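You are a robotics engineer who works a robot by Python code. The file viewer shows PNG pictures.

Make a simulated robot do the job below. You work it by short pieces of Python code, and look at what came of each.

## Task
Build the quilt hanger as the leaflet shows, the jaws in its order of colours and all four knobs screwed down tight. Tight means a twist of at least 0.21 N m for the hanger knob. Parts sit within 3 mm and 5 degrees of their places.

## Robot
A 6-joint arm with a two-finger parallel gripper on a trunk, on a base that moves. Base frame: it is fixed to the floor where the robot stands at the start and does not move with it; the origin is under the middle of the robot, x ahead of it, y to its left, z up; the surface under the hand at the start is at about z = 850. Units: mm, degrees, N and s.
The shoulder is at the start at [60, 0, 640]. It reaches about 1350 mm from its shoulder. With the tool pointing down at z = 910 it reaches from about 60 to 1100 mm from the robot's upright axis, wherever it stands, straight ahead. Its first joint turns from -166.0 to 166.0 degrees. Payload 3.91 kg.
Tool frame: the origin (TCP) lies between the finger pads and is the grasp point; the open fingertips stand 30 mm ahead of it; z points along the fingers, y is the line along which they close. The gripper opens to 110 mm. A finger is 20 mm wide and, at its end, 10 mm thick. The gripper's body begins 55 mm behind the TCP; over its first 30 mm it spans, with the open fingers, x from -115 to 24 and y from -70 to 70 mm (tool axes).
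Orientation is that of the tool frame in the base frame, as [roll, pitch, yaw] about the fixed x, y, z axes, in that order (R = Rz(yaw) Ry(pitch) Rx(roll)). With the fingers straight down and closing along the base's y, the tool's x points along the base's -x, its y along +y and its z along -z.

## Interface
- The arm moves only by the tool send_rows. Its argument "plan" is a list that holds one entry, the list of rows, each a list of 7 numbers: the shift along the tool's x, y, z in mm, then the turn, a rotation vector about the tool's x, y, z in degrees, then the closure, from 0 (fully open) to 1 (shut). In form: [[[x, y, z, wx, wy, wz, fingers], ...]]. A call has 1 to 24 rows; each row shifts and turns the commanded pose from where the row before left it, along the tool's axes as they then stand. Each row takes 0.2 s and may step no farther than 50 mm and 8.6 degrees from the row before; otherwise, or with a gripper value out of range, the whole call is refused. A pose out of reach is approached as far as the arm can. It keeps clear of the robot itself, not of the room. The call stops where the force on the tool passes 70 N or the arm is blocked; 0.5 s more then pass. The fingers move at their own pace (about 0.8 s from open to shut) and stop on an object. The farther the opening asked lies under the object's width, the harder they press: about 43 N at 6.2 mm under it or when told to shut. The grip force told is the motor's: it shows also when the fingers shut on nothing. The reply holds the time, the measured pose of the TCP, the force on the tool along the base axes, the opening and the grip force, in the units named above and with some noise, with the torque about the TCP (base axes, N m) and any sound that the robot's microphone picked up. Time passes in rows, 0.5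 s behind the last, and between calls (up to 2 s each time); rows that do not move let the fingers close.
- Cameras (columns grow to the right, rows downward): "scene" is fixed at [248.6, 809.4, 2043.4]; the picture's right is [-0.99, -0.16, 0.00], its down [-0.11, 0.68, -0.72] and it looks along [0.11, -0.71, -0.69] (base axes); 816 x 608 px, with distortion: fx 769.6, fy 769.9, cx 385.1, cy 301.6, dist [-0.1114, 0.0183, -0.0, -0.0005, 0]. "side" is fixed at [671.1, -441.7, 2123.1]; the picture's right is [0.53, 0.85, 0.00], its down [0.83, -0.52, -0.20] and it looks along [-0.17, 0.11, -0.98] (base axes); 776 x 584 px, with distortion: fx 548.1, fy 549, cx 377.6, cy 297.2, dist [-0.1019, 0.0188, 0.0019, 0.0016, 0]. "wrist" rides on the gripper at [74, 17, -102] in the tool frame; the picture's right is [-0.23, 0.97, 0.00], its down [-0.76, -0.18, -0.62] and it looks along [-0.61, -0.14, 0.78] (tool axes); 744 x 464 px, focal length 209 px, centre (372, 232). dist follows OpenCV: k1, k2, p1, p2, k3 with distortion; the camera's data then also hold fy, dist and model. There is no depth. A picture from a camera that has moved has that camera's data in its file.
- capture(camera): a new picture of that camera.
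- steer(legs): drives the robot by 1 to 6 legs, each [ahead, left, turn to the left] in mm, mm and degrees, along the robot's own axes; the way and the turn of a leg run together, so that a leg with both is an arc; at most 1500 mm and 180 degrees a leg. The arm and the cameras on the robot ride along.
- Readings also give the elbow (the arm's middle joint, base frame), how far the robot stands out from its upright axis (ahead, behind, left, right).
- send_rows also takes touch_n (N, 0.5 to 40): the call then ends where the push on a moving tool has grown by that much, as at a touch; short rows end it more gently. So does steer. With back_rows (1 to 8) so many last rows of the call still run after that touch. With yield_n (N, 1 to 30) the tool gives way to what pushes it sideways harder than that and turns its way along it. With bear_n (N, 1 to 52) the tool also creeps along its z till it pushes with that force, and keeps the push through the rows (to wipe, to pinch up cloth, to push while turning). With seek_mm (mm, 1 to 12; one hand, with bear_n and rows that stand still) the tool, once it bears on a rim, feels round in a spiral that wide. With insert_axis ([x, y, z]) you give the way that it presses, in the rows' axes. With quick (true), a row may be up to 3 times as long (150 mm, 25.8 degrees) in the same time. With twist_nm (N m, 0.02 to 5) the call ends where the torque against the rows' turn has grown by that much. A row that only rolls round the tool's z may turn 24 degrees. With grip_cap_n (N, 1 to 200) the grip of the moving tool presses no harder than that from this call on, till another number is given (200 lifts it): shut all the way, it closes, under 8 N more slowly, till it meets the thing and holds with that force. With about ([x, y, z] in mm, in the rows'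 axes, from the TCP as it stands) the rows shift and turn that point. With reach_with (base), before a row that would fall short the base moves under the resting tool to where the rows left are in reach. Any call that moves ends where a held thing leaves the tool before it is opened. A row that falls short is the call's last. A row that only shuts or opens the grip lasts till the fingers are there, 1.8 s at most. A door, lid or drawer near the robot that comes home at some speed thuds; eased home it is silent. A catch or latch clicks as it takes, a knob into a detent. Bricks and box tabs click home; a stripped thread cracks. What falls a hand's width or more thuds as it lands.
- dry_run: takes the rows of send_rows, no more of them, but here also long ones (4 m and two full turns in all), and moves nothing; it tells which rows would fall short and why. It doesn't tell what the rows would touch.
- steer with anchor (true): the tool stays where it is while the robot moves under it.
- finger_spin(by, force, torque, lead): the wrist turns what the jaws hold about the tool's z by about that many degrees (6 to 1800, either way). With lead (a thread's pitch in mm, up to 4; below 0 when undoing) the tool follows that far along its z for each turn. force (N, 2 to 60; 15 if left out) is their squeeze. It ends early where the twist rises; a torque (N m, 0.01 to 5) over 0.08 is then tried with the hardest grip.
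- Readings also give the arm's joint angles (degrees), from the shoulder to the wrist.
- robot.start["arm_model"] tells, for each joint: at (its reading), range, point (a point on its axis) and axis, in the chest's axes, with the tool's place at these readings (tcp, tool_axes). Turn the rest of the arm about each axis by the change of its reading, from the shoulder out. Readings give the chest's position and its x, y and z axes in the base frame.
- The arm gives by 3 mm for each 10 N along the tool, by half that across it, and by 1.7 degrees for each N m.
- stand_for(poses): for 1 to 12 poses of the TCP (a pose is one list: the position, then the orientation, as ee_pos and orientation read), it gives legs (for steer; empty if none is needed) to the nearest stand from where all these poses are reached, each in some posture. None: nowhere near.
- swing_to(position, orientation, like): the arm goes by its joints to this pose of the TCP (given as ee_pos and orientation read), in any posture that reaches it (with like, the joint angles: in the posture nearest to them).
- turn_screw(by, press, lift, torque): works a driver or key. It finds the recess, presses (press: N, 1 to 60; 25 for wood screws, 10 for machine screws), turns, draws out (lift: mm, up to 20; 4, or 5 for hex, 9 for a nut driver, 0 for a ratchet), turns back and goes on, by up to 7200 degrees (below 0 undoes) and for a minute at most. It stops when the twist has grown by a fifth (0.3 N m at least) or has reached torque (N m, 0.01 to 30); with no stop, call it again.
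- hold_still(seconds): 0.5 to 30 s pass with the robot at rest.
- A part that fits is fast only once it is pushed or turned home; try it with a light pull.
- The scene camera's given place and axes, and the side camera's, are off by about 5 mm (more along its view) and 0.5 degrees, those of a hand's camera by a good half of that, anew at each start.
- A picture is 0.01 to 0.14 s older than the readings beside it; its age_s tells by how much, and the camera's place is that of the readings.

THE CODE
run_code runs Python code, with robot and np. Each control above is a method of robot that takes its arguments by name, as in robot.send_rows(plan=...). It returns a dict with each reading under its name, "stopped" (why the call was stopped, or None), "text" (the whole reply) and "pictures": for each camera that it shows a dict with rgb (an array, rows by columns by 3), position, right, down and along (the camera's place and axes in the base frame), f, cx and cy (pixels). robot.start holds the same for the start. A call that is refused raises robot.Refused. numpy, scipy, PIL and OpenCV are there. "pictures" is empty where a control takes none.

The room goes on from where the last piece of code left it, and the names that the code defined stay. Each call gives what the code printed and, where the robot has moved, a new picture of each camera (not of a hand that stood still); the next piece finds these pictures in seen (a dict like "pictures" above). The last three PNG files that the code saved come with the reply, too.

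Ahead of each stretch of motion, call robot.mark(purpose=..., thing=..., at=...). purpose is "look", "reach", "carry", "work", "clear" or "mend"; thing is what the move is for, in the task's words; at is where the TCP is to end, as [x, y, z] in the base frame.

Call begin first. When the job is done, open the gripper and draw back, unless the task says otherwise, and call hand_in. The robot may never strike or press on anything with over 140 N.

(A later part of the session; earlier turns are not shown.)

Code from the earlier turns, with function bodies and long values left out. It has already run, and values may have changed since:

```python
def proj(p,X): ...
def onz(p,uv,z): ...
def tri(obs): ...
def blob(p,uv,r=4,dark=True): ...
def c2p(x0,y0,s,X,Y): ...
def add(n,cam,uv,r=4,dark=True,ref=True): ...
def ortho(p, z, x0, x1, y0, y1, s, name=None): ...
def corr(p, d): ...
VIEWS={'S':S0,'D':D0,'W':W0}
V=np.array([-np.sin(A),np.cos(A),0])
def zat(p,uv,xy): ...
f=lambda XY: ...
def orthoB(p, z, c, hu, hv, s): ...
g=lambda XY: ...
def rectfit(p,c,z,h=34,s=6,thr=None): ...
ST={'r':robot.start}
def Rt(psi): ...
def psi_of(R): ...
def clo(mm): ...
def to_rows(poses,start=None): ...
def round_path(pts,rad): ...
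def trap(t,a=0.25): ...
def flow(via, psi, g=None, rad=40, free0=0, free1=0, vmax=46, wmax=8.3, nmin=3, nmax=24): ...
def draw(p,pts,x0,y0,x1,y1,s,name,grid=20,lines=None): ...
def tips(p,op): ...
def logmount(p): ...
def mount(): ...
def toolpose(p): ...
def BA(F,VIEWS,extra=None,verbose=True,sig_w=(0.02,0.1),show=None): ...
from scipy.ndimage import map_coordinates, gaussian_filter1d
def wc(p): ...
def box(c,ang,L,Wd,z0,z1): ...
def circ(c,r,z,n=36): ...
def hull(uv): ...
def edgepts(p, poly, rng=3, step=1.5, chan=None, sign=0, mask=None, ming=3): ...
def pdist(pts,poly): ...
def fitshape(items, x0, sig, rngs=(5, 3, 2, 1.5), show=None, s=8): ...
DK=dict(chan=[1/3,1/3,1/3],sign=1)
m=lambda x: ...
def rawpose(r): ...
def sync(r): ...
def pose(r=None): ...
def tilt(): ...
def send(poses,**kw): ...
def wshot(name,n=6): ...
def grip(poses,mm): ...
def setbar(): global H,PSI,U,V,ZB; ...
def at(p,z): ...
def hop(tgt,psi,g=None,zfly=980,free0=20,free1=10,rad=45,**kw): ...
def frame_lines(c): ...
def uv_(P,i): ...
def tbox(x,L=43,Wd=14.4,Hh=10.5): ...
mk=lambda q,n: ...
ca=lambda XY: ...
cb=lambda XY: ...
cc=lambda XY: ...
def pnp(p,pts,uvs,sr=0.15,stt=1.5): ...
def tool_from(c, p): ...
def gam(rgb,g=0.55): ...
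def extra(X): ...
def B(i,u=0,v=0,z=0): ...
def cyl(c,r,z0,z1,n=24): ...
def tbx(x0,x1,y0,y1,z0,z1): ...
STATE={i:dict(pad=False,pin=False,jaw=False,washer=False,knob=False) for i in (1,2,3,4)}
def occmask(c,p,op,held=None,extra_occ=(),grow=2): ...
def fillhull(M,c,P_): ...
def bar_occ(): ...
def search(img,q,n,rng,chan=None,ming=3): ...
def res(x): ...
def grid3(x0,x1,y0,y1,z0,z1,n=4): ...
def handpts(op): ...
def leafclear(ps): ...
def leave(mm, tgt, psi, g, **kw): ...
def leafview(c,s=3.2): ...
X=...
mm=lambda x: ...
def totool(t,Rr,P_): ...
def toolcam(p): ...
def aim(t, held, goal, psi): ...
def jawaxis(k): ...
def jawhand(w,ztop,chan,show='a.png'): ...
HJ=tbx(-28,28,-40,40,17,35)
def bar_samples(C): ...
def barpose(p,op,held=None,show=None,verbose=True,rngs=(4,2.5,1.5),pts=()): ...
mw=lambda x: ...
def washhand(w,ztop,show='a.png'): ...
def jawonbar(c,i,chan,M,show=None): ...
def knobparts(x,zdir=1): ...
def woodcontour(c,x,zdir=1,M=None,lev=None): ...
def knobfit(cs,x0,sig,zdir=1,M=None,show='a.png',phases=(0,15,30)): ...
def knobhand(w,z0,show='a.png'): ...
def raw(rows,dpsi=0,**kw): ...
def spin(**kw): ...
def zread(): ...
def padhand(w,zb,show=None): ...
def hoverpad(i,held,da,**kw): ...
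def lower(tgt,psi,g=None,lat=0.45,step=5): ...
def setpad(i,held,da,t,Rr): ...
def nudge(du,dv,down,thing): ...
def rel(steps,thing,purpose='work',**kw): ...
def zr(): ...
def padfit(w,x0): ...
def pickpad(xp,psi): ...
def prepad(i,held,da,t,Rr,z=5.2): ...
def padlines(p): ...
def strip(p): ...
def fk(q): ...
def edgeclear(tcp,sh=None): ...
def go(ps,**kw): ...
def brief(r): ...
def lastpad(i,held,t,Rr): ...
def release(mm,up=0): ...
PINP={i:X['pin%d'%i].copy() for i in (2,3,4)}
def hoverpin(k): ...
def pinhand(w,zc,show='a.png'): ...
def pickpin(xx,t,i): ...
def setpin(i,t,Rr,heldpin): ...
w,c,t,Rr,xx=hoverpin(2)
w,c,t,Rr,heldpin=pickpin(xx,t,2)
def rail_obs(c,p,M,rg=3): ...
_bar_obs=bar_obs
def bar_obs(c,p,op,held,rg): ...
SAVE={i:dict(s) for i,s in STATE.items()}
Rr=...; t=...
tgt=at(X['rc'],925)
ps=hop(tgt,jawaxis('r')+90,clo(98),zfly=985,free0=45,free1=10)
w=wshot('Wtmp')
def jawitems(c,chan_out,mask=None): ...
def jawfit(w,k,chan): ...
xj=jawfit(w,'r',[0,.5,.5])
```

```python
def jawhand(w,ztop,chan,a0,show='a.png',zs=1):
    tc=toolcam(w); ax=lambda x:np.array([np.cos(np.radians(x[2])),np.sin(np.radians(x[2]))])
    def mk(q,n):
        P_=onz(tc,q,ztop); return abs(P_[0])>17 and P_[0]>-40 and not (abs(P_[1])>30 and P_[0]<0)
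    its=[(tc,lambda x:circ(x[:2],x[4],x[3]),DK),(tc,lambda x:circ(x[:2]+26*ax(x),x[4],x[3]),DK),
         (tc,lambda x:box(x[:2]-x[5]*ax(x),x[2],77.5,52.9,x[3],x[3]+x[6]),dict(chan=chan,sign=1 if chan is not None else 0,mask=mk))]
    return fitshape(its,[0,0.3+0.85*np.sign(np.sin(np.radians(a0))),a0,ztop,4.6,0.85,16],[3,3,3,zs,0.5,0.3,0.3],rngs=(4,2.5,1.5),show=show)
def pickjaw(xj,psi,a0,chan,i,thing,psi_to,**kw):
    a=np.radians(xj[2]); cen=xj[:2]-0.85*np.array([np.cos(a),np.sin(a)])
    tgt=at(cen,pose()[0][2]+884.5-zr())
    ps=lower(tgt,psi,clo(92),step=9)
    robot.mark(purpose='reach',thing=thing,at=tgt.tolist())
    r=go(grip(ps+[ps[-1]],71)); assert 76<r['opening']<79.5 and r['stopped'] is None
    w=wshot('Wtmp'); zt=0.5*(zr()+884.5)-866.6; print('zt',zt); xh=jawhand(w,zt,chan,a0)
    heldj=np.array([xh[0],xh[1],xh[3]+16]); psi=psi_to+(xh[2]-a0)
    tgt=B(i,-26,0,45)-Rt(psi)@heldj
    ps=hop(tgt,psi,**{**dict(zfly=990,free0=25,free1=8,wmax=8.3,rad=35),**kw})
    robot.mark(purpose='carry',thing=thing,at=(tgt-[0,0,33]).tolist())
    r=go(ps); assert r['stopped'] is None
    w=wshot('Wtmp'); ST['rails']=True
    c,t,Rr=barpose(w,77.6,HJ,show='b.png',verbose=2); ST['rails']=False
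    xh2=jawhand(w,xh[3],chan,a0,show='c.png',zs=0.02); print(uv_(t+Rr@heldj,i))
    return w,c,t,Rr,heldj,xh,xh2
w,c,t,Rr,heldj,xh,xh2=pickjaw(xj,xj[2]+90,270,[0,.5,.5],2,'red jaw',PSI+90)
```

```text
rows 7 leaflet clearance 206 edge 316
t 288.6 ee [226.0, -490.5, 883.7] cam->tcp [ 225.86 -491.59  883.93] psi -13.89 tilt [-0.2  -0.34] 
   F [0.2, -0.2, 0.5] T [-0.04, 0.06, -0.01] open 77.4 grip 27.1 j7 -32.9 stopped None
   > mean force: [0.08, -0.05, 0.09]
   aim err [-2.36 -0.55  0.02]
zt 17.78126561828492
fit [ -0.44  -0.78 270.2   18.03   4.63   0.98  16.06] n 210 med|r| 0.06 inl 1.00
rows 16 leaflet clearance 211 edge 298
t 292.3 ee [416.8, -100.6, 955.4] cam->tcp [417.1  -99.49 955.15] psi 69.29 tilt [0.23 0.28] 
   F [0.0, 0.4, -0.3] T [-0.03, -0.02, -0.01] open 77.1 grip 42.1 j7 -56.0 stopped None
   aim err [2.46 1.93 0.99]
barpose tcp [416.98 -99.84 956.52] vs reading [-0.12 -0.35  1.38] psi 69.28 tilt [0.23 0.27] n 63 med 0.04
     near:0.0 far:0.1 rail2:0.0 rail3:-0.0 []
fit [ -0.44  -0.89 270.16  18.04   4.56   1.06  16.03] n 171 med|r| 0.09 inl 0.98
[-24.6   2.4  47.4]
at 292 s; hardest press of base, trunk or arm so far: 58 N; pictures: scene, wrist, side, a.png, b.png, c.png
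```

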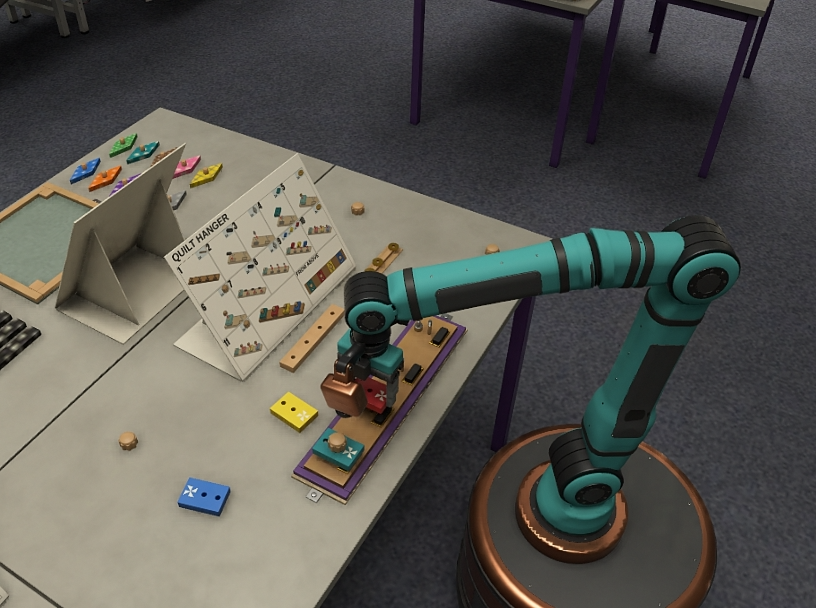

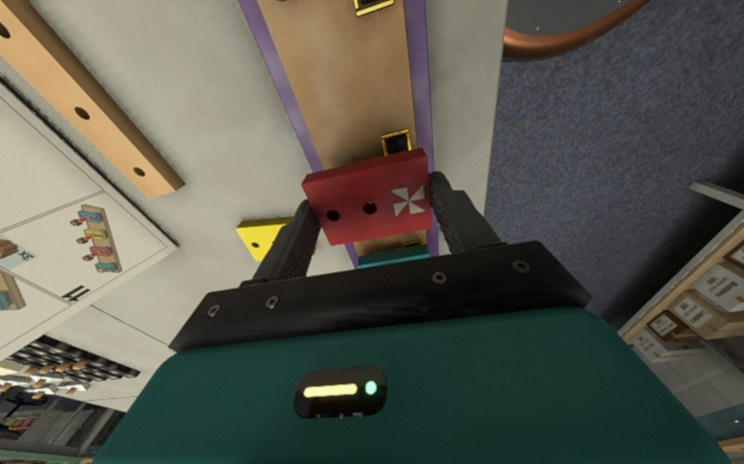

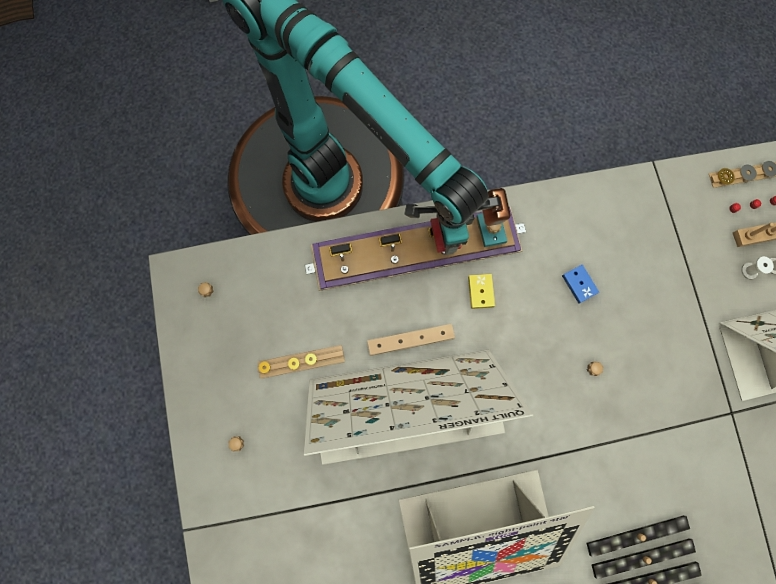

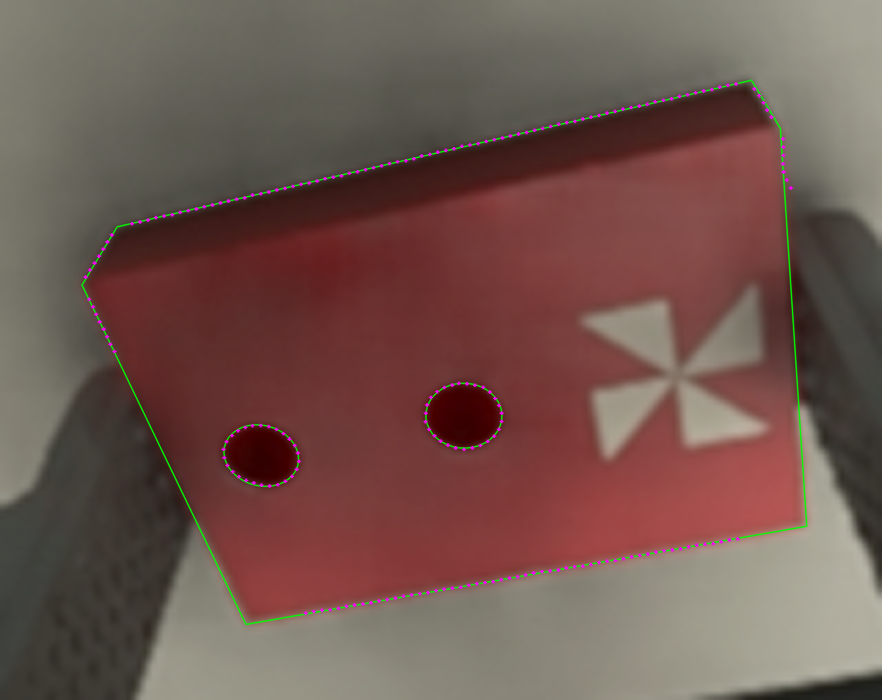

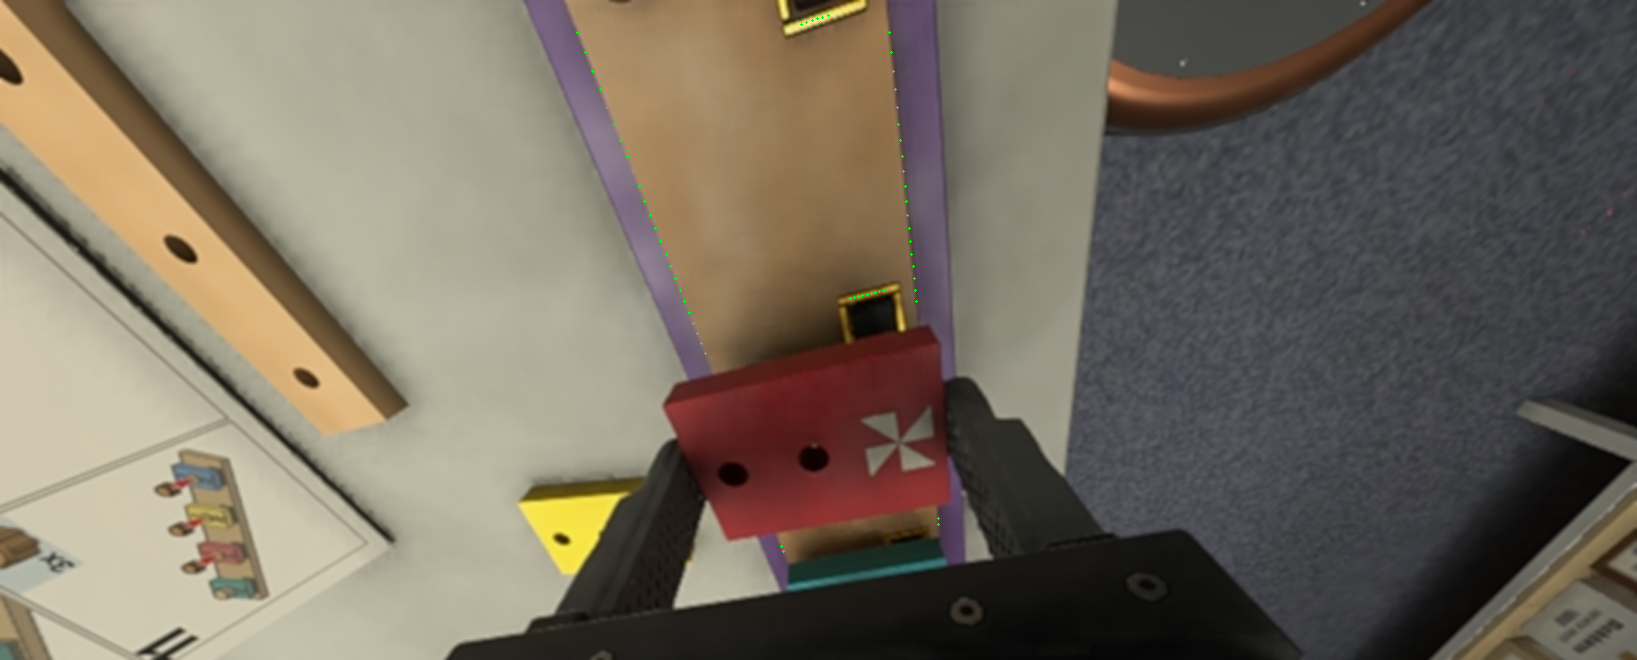

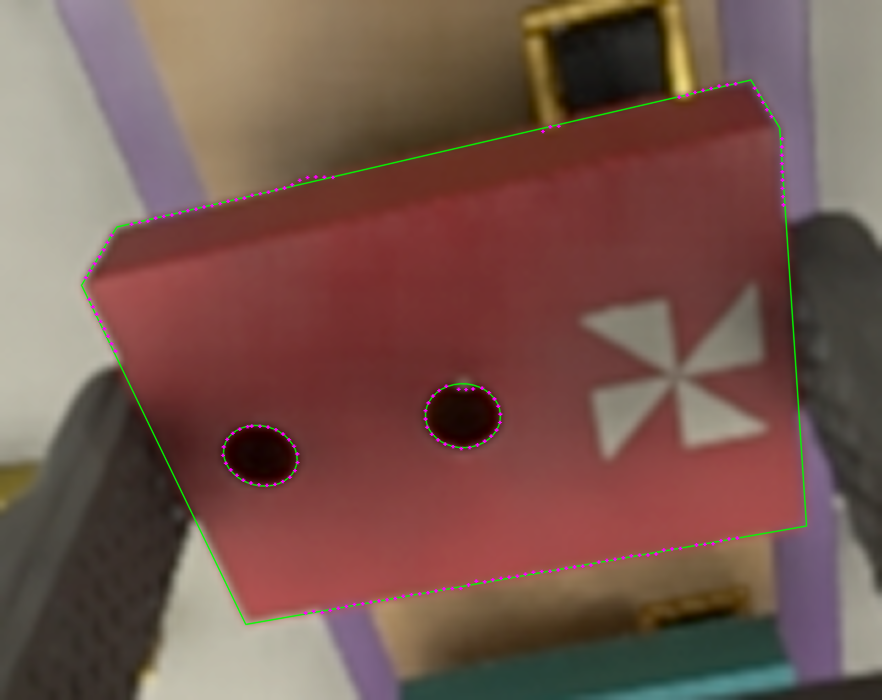

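```python
import inspect
print(pose(), ST, STATE)
print(heldj, xh, xh2, t, psi_of(Rr))
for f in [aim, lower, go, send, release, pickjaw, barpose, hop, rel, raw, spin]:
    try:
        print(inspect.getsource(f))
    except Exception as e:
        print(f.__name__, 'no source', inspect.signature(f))
```

```text
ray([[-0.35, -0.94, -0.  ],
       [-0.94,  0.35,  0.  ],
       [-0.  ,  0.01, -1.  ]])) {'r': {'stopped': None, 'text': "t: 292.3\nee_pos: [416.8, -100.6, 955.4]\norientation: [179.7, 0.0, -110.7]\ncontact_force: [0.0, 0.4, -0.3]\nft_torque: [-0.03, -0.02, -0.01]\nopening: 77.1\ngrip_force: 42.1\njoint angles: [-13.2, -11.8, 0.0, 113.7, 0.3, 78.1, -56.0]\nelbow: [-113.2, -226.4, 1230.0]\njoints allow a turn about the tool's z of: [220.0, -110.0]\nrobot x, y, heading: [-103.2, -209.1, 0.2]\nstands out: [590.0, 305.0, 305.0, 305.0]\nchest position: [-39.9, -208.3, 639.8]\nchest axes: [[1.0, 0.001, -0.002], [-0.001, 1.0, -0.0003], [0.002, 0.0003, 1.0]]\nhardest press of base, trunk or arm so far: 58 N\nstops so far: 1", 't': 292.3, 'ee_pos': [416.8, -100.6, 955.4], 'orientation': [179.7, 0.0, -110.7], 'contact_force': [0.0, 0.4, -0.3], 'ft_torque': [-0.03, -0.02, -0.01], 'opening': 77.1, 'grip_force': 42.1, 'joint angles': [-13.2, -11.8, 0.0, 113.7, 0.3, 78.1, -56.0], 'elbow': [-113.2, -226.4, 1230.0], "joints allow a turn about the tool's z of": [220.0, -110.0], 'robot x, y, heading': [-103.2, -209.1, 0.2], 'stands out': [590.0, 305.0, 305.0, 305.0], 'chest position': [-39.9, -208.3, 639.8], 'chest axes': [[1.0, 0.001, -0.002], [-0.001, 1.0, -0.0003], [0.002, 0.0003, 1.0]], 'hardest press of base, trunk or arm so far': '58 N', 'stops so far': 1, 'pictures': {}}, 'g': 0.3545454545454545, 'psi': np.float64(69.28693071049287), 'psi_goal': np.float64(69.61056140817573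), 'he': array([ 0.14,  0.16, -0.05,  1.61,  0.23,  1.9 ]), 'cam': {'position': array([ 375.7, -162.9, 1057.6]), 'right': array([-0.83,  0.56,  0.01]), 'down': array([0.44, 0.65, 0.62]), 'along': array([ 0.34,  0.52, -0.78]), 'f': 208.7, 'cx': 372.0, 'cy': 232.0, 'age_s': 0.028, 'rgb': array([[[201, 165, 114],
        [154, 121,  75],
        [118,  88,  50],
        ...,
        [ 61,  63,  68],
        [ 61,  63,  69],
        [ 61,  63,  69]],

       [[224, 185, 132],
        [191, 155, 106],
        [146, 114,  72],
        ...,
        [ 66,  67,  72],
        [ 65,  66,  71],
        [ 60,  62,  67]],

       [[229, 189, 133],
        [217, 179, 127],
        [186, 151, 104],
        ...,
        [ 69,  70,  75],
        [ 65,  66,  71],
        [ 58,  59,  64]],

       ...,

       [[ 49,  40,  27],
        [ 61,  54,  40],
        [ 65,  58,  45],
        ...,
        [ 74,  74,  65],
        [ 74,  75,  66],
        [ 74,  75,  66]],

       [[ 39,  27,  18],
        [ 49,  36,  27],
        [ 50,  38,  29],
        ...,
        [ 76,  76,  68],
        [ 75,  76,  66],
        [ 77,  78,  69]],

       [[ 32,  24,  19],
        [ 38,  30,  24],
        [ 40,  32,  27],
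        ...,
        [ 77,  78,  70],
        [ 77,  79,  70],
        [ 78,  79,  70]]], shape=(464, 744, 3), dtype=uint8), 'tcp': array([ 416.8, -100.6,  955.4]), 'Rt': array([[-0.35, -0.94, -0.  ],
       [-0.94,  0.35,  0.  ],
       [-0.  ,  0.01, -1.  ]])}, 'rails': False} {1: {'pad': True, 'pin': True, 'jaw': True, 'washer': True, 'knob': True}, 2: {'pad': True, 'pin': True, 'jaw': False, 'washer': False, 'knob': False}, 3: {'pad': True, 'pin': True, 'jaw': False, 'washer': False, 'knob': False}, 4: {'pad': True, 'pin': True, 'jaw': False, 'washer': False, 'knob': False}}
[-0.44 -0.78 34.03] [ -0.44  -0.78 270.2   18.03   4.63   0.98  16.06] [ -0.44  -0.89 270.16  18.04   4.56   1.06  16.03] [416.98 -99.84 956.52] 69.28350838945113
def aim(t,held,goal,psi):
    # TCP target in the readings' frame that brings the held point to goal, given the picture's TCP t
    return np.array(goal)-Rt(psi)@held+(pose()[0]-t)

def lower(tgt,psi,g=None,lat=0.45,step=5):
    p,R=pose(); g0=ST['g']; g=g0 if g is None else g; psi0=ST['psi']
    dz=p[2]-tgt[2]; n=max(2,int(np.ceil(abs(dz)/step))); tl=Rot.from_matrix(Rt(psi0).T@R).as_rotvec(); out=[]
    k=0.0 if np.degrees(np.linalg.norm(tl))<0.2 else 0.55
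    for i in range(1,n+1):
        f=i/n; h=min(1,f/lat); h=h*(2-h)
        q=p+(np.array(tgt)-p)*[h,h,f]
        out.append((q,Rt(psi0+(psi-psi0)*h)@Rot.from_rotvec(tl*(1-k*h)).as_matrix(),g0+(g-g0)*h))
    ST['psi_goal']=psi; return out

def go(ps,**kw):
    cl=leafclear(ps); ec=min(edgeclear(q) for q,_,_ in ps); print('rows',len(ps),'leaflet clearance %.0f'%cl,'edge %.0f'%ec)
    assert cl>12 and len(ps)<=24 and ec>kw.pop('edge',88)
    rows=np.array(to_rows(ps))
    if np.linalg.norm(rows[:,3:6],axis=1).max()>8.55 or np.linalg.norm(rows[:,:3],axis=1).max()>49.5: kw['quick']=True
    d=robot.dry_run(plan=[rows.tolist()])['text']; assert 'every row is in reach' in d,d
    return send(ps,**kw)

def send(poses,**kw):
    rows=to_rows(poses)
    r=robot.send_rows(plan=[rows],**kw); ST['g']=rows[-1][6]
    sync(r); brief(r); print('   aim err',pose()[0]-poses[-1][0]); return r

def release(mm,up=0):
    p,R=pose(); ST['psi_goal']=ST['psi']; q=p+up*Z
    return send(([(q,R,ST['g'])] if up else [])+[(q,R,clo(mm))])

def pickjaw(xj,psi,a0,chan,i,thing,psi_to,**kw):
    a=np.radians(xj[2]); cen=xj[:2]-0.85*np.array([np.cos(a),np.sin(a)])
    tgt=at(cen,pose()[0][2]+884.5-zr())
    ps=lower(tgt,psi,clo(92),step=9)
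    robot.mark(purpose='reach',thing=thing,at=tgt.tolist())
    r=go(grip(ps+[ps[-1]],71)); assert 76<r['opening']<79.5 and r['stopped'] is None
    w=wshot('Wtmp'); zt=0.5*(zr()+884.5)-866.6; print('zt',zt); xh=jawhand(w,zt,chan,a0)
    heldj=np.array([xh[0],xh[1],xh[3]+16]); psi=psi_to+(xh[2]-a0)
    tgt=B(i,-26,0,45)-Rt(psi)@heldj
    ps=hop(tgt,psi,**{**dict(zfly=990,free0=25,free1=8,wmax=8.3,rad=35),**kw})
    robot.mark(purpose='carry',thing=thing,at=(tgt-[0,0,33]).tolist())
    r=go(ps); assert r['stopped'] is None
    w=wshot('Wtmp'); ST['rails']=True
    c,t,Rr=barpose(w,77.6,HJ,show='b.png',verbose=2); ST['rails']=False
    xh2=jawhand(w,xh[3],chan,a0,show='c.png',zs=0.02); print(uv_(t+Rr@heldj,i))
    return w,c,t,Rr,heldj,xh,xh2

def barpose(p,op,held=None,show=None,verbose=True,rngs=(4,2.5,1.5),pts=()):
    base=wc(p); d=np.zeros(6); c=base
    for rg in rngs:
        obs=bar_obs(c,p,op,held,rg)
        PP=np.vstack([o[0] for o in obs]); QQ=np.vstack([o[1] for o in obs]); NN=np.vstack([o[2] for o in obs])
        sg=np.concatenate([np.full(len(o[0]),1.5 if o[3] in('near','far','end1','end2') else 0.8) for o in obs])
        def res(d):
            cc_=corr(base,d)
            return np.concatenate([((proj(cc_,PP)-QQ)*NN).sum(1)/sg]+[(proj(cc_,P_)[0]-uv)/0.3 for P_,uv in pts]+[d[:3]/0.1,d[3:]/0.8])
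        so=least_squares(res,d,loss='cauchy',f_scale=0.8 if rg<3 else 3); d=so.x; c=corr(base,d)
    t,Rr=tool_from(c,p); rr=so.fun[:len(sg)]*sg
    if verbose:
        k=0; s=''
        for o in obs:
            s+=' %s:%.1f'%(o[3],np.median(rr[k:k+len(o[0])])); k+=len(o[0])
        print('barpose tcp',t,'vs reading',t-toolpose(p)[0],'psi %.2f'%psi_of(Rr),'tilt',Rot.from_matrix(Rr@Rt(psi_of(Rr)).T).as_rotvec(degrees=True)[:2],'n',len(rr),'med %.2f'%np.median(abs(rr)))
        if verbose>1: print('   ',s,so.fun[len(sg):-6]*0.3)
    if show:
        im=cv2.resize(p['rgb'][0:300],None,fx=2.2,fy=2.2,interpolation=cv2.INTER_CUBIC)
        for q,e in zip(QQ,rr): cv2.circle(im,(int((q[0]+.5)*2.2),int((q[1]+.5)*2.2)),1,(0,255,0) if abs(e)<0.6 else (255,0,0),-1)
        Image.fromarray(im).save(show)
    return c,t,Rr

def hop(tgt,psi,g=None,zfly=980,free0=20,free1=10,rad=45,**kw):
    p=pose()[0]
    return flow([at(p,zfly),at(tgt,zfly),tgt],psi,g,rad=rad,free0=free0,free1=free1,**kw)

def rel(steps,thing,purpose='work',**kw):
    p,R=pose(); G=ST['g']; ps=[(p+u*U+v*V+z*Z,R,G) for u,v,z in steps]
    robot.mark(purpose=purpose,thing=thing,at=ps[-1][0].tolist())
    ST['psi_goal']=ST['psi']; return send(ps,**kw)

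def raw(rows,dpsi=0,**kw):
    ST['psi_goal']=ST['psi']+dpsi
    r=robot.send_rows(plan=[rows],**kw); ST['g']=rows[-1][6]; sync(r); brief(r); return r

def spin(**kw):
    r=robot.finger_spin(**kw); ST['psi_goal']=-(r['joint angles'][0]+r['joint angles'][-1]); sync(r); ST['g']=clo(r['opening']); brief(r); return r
at 292 s; hardest press of base, trunk or arm so far: 58 N; pictures: none, as the robot has not moved
```

```python
psi=ST['psi']+(PSI+90+0.2-psi_of(Rr)); print(psi)
tgt=aim(t,heldj,B(2,-26,0,40.5),psi)
ps=lower(tgt,psi,lat=0.7,step=3)
robot.mark(purpose='carry',thing='red jaw',at=(tgt-[0,0,28]).tolist())
r=go(ps)
w=wshot('Wtmp'); ST['rails']=True
c,t,Rr=barpose(w,77.6,HJ,show='b.png',verbose=2); ST['rails']=False
xh2=jawhand(w,xh[3],[1,0,0] if False else chan if 'chan' in globals() else [0,1,0],270,show='c.png',zs=0.02) if False else None
print(uv_(t+Rr@heldj,2))
```

```text
69.60965659887331
rows 3 leaflet clearance 232 edge 297
t 293.2 ee [417.0, -103.7, 948.2] cam->tcp [ 415.93 -102.72  948.99] psi 69.60 tilt [-0.25 -0.09] 
   F [-0.1, 0.0, -1.2] T [0.0, 0.0, 0.03] open 77.1 grip 42.3 j7 -56.4 stopped None
   aim err [ 1.16 -1.65  0.71]
barpose tcp [ 415.33 -102.02  949.31] vs reading [-0.6   0.7   0.32] psi 69.63 tilt [-0.23 -0.07] n 71 med 0.05
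     near:0.0 far:0.0 rail2:0.1 rail3:-0.0 []
[-25.1  -0.4  40.1]
at 293 s; hardest press of base, trunk or arm so far: 58 N; pictures: scene, wrist, side, b.png
```

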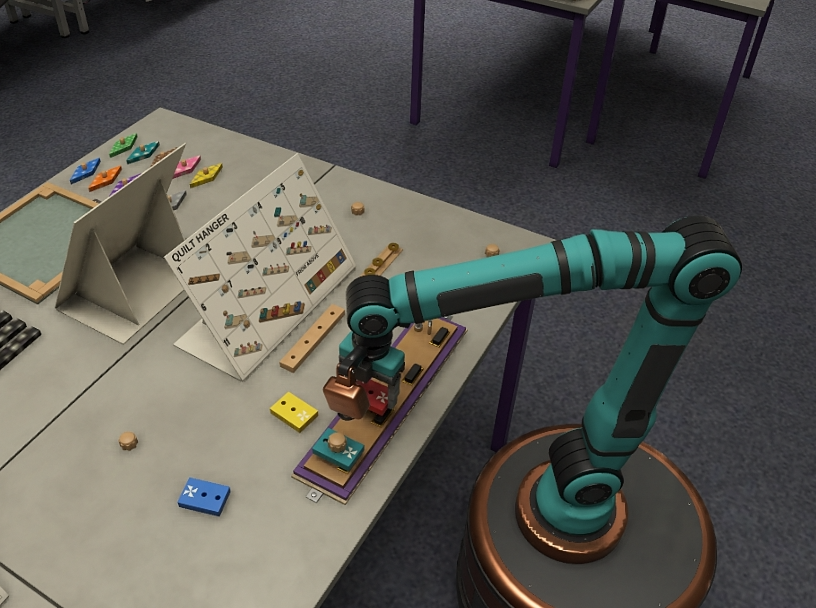

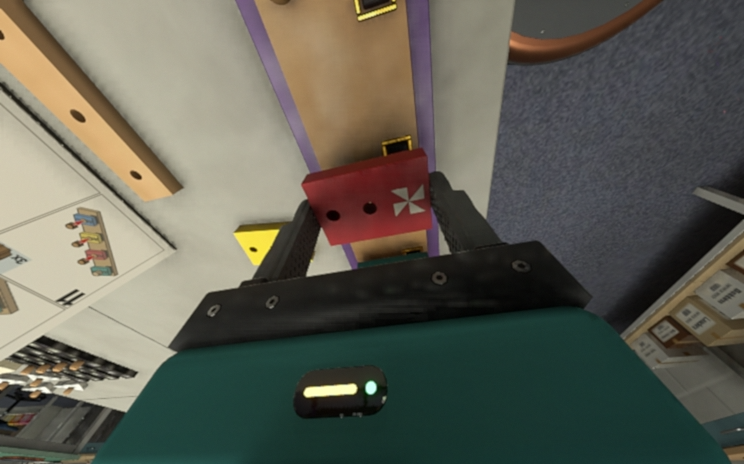

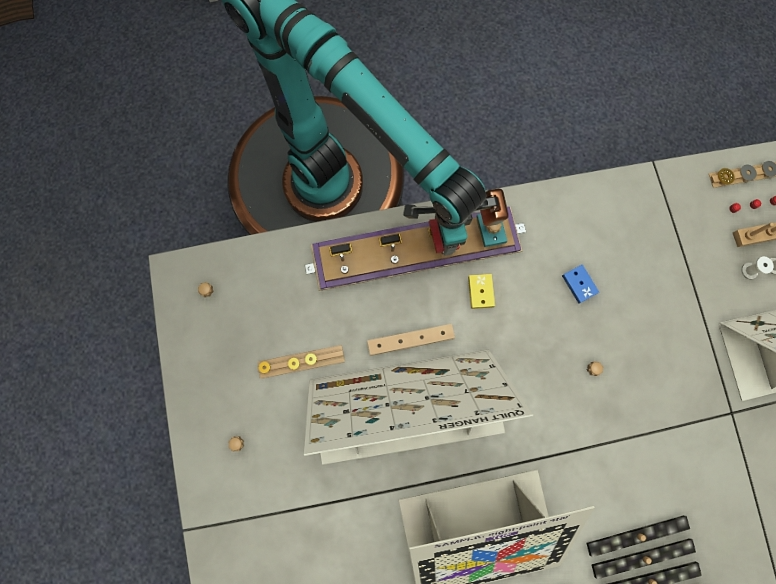

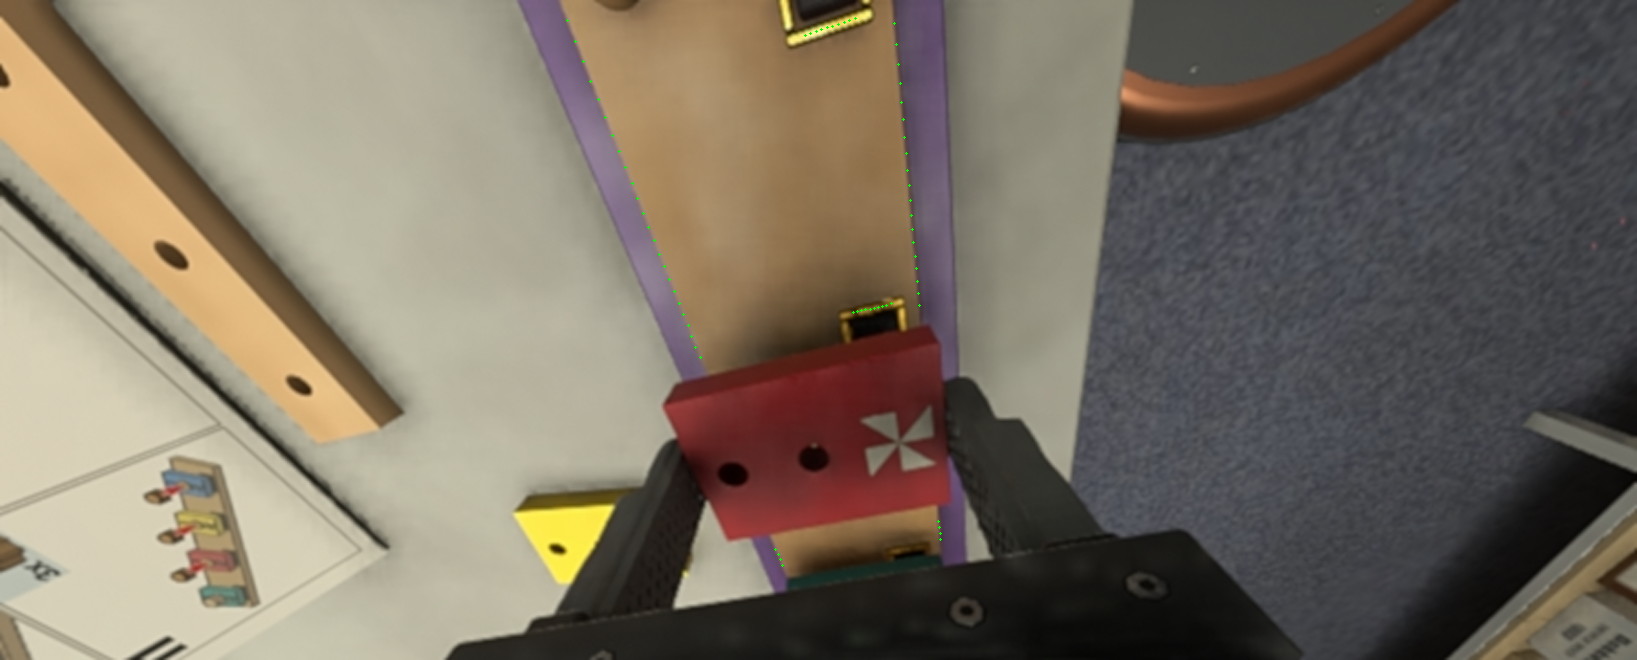

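```python
psi=ST['psi']+(PSI+90+0.2-psi_of(Rr))
tgt=aim(t,heldj,B(2,-26,0,11),psi)
ps=lower(tgt-[0,0,2.5],psi,lat=0.08,step=2.5)
robot.mark(purpose='carry',thing='red jaw',at=tgt.tolist())
r=go(ps,touch_n=7)
w=wshot('Wtmp'); ST['rails']=True
c,t,Rr=barpose(w,77.6,HJ,show='b.png',verbose=2); ST['rails']=False
print(uv_(t+Rr@heldj,2))
```

```text
rows 13 leaflet clearance 222 edge 296
t 296.6 ee [415.1, -102.6, 921.2] cam->tcp [ 415.07 -102.33  920.82] psi 69.62 tilt [ 0.3  -0.12] 
   F [-0.6, 0.8, 0.6] T [0.02, -0.05, 0.03] open 77.1 grip 42.0 j7 -56.6 stopped stopped in row 13: the force on the tool changed by as much as was asked; the commanded pose now lies on the row's line, as far along as the tool got
   > stopped in row 13: the force on the tool changed by as much as was asked; the commanded pose now lies on the row's line, as far along as the tool got
   aim err [-0.17 -0.21  3.48]
barpose tcp [ 414.03 -102.34  921.74] vs reading [-1.04 -0.01  0.92] psi 69.63 tilt [ 0.3 -0.1] n 43 med 0.11
     near:0.1 far:0.1 []
[-26.3  -0.9  12.6]
at 297 s; hardest press of base, trunk or arm so far: 58 N; pictures: scene, wrist, side, b.png
```

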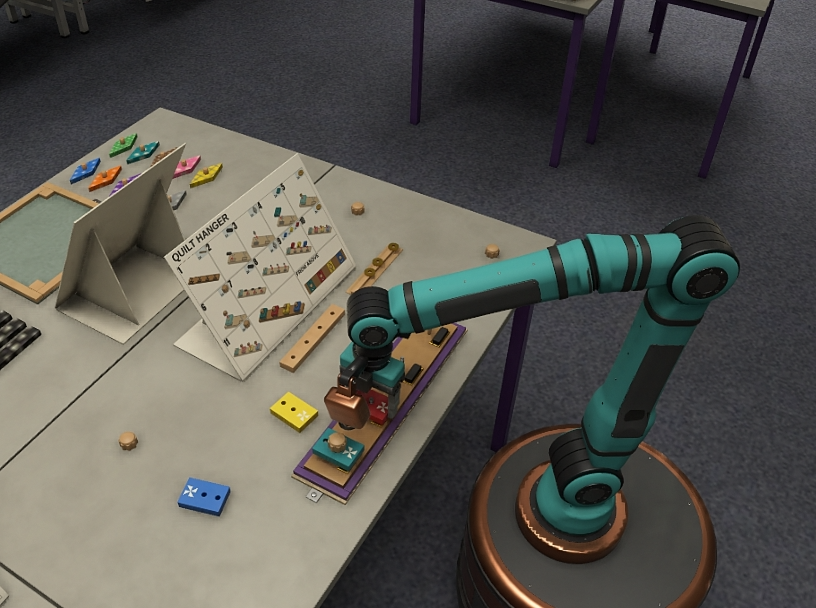

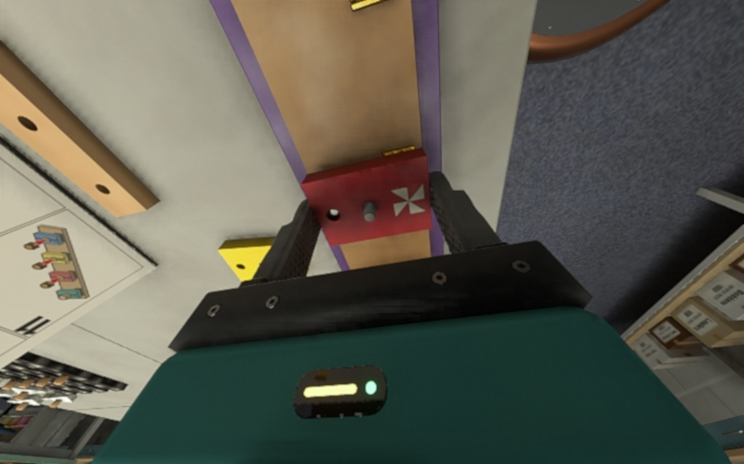

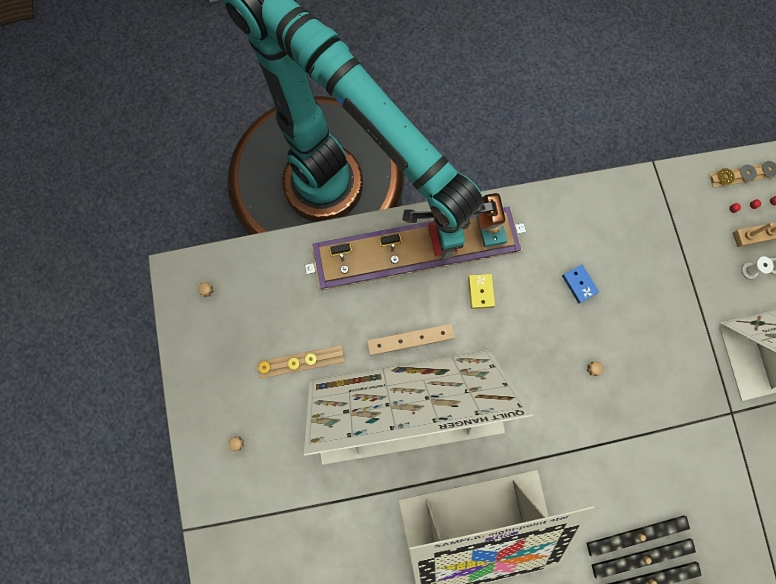

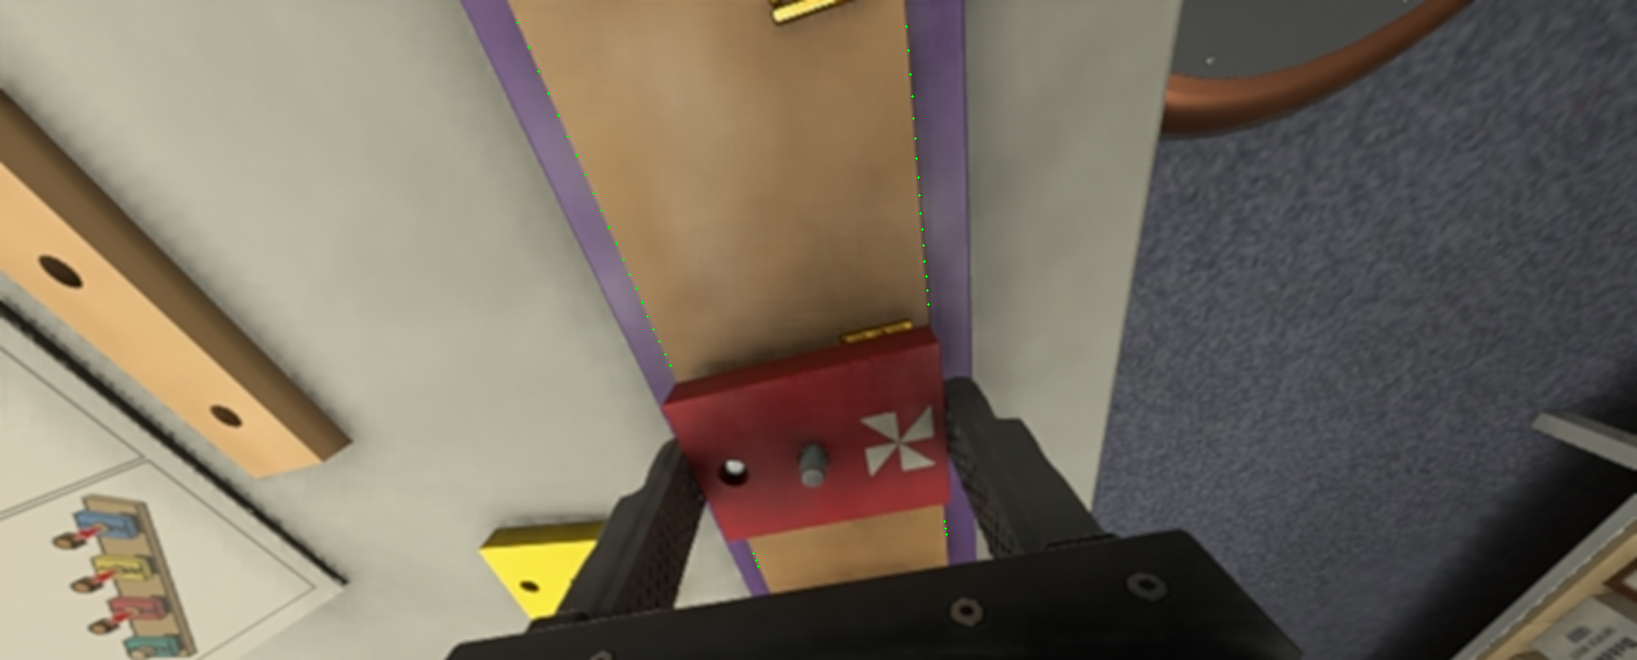

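```python
print({k:np.round(v,1) for k,v in X.items()})
print(jawaxis('y'), jawaxis('b'), jawaxis('r'))
```

```text
{'h1': array([482.1,   2. , 875.1]), 'h2': array([ 439.9, -110.4,  875.1]), 'h3': array([ 397.5, -222.7,  875.1]), 'h4': array([ 355.4, -335.1,  875.1]), 'yc': array([567. , -86.4, 867.2]), 'ye': array([589.8, -98.7, 867.1]), 'tc': array([669.8,  -4.6, 867.2]), 'te': array([645.8,   5.5, 867.2]), 'bc': array([676.2, 128.5, 867.2]), 'be': array([650.3, 130.3, 867.2]), 'w1': array([ 507.4, -469.7,  866.3]), 'w2': array([ 491.7, -509.2,  866.4]), 'w3': array([ 479.7, -548. ,  866.3]), 'w4': array([ 451.8, -610.1,  866.3]), 'rc': array([ 227.2, -492.1,  867.2]), 're': array([ 221.3, -517.2,  867.2]), 'tabR': array([ 302.6, -401.9,  855. ]), 'p2a': array([ 255.8, -665.5,  860.4]), 'p2b': array([ 266.3, -675.3,  861.5]), 'p2c': array([ 297.2, -645.2,  859.9]), 'tcorner': array([  59.9, -724.3,  850.6]), 'tabL': array([486.5,  87.7, 856.2]), 's1': array([457.4,  10.9, 913.6]), 's2': array([ 415.6, -101.3,  913.4]), 's3': array([ 373.1, -213.2,  913.4]), 's4': array([ 331. , -325.5,  913.4]), 'tabLa': array([481.1, 101.5, 851.2]), 'tabLb': array([500. ,  92.4, 855.7]), 'pin1': array([ 600.9, -219.3,  878.9]), 'pin2': array([ 583.3, -265.8,  878.8]), 'pin3': array([ 565.8, -312.4,  878.8]), 'pin4': array([ 548.2, -359.4,  877.8]), 'rack': array([ 625.7, -201.5,  867.2]), 'tip1': array([ 601. , -219.1,  890.4])}
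-28.325300434389145 175.9924795588774 -103.26761331079416
at 297 s; hardest press of base, trunk or arm so far: 58 N; pictures: none, as the robot has not moved
```

```python
robot.mark(purpose='clear',thing='red jaw',at=pose()[0].tolist())
r=release(88); STATE[2]['jaw']=True
psi=jawaxis('y')+90
tgt=at(X['yc'],925)
ps=hop(tgt,psi,clo(98),zfly=975,free0=35,free1=10)
robot.mark(purpose='reach',thing='yellow jaw',at=at(X['yc'],884.5).tolist())
r=go(ps)
w=wshot('Wy'); xj=jawfit(w,'y',[0,0,1]); print(xj)
```

```text
t 297.2 ee [415.0, -102.5, 921.1] cam->tcp [ 414.98 -102.27  920.66] psi 69.63 tilt [ 0.28 -0.07] 
   F [-0.1, 0.3, 0.0] T [-0.03, 0.02, -0.02] open 88.0 grip 0.0 j7 -56.6 stopped None
   > mean force: [0.29, 0.14, 0.58]
   aim err [-0.09  0.06 -0.16]
rows 8 leaflet clearance 87 edge 251
t 299.2 ee [567.8, -85.9, 922.4] cam->tcp [566.71 -86.45 923.22] psi 61.73 tilt [-0.21  0.19] 
   F [-1.0, 0.5, 0.7] T [0.0, -0.02, 0.02] open 98.1 grip 0.0 j7 -50.2 stopped None
   aim err [-0.28 -0.07 -1.78]
fit [565.07 -87.19 -28.39 866.97  77.73  51.59  18.14   4.21] n 244 med|r| 0.14 inl 0.88
[565.07 -87.19 -28.39 866.97  77.73  51.59  18.14   4.21]
at 299 s; hardest press of base, trunk or arm so far: 58 N; pictures: scene, wrist, side, a.png
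```

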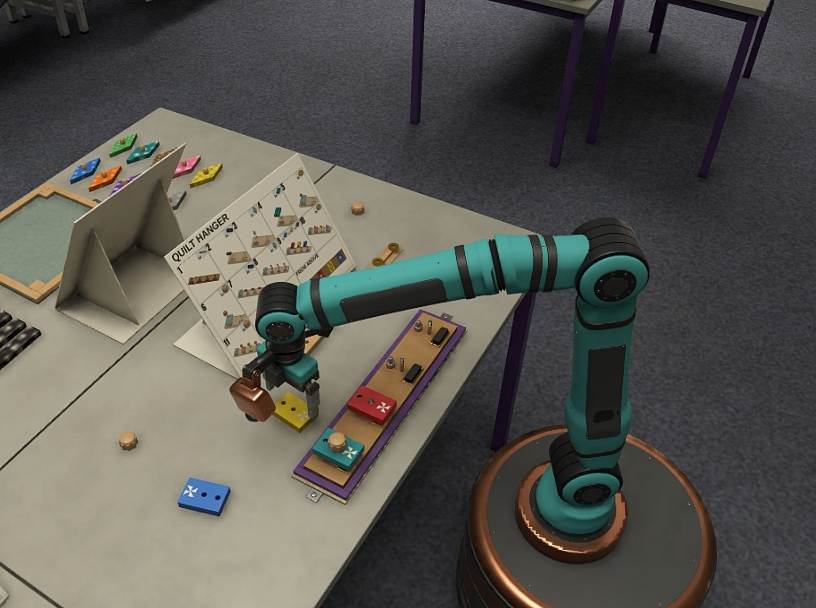

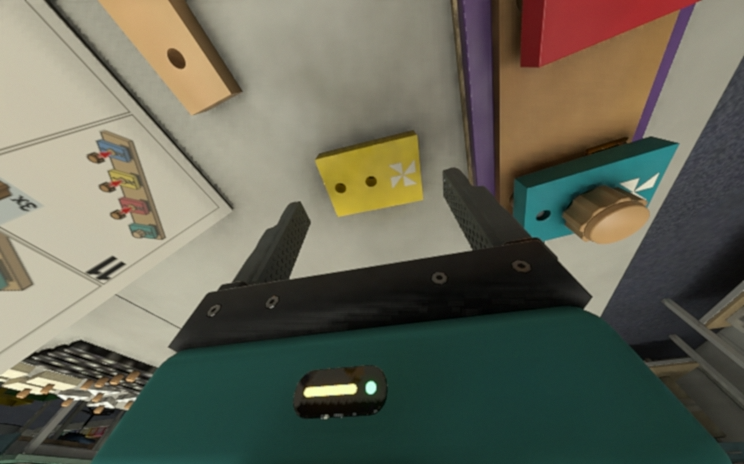

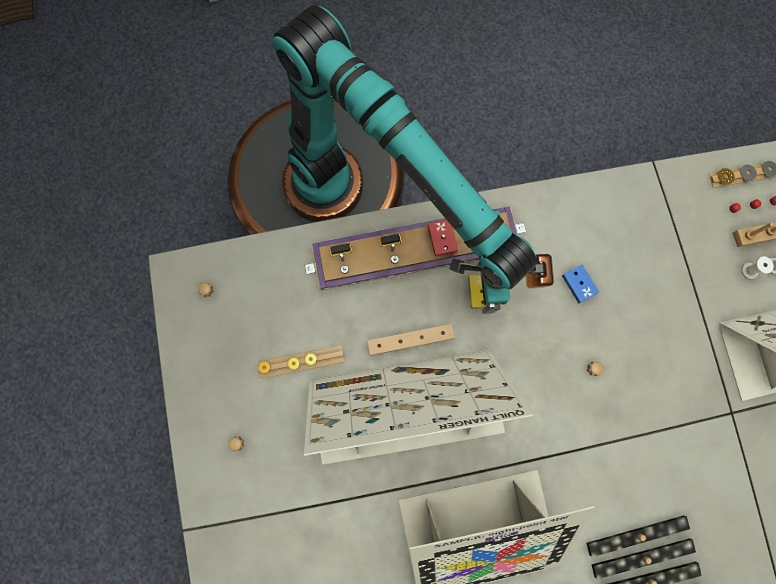

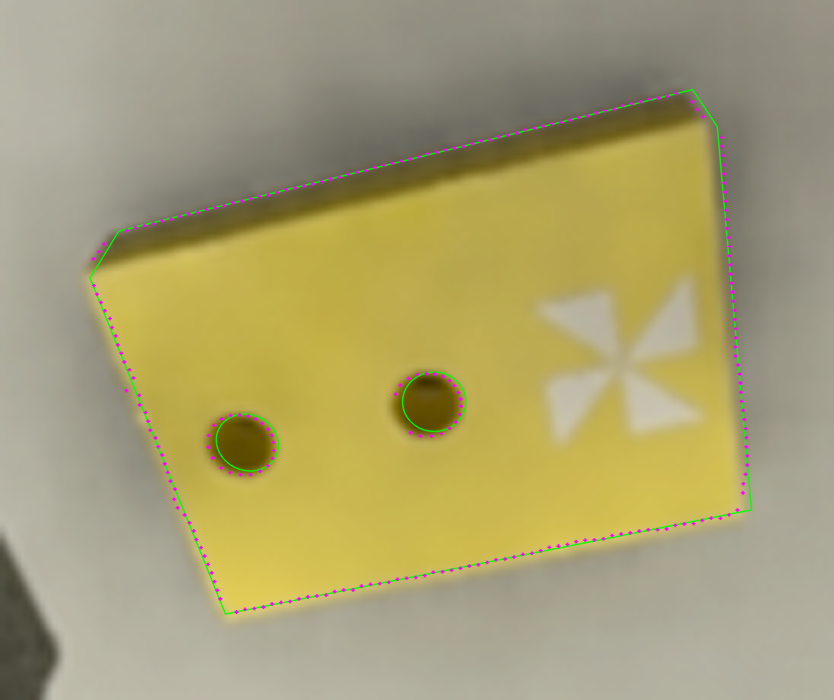

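```python
CY=[-0.5,-0.5,1]
xj=jawfit(w,'y',CY); print(xj, uv_(at(xj[:2],ZB),1))
w,c,t,Rr,heldj,xh,xh2=pickjaw(xj,xj[2]+90,270,CY,3,'yellow jaw',PSI+90)
print(heldj,xh,xh2)
```

```text
fit [565.94 -87.44 -28.31 866.96  77.31  53.16   2.13   4.51] n 250 med|r| 0.06 inl 1.00
[565.94 -87.44 -28.31 866.96  77.31  53.16   2.13   4.51] [110.  -54.2  -0. ]
rows 7 leaflet clearance 76 edge 247
t 301.1 ee [564.9, -86.5, 884.1] cam->tcp [564.53 -86.84 884.78] psi 61.69 tilt [-0.08 -0.18] 
   F [-0.1, 0.8, -0.1] T [0.0, 0.07, 0.0] open 77.5 grip 27.4 j7 -50.2 stopped None
   > mean force: [0.0, -0.14, -0.29]
   aim err [-0.66  0.2   0.32]
zt 18.09613404615004
fit [ -0.97  -0.83 270.09  17.75   4.65   1.12  15.75] n 209 med|r| 0.13 inl 1.00
rows 11 leaflet clearance 88 edge 248
t 303.8 ee [372.8, -215.0, 953.9] cam->tcp [ 372.87 -214.27  955.01] psi 69.40 tilt [0.26 0.24] 
   F [-0.2, 0.4, -1.1] T [0.02, -0.01, 0.0] open 77.0 grip 42.2 j7 -70.3 stopped None
   aim err [ 0.81 -0.08  1.13]
barpose tcp [ 372.08 -213.51  955.37] vs reading [-0.8   0.76  0.36] psi 69.43 tilt [0.27 0.25] n 71 med 0.05
     near:0.1 far:0.0 rail3:0.0 rail4:-0.0 []
fit [ -1.03  -0.87 269.79  17.75   4.53   1.13  17.61] n 206 med|r| 0.27 inl 0.96
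[-26.4   0.7  46.5]
[-0.97 -0.83 33.75] [ -0.97  -0.83 270.09  17.75   4.65   1.12  15.75] [ -1.03  -0.87 269.79  17.75   4.53   1.13  17.61]
at 304 s; hardest press of base, trunk or arm so far: 58 N; pictures: scene, wrist, side, a.png, b.png, c.png
```

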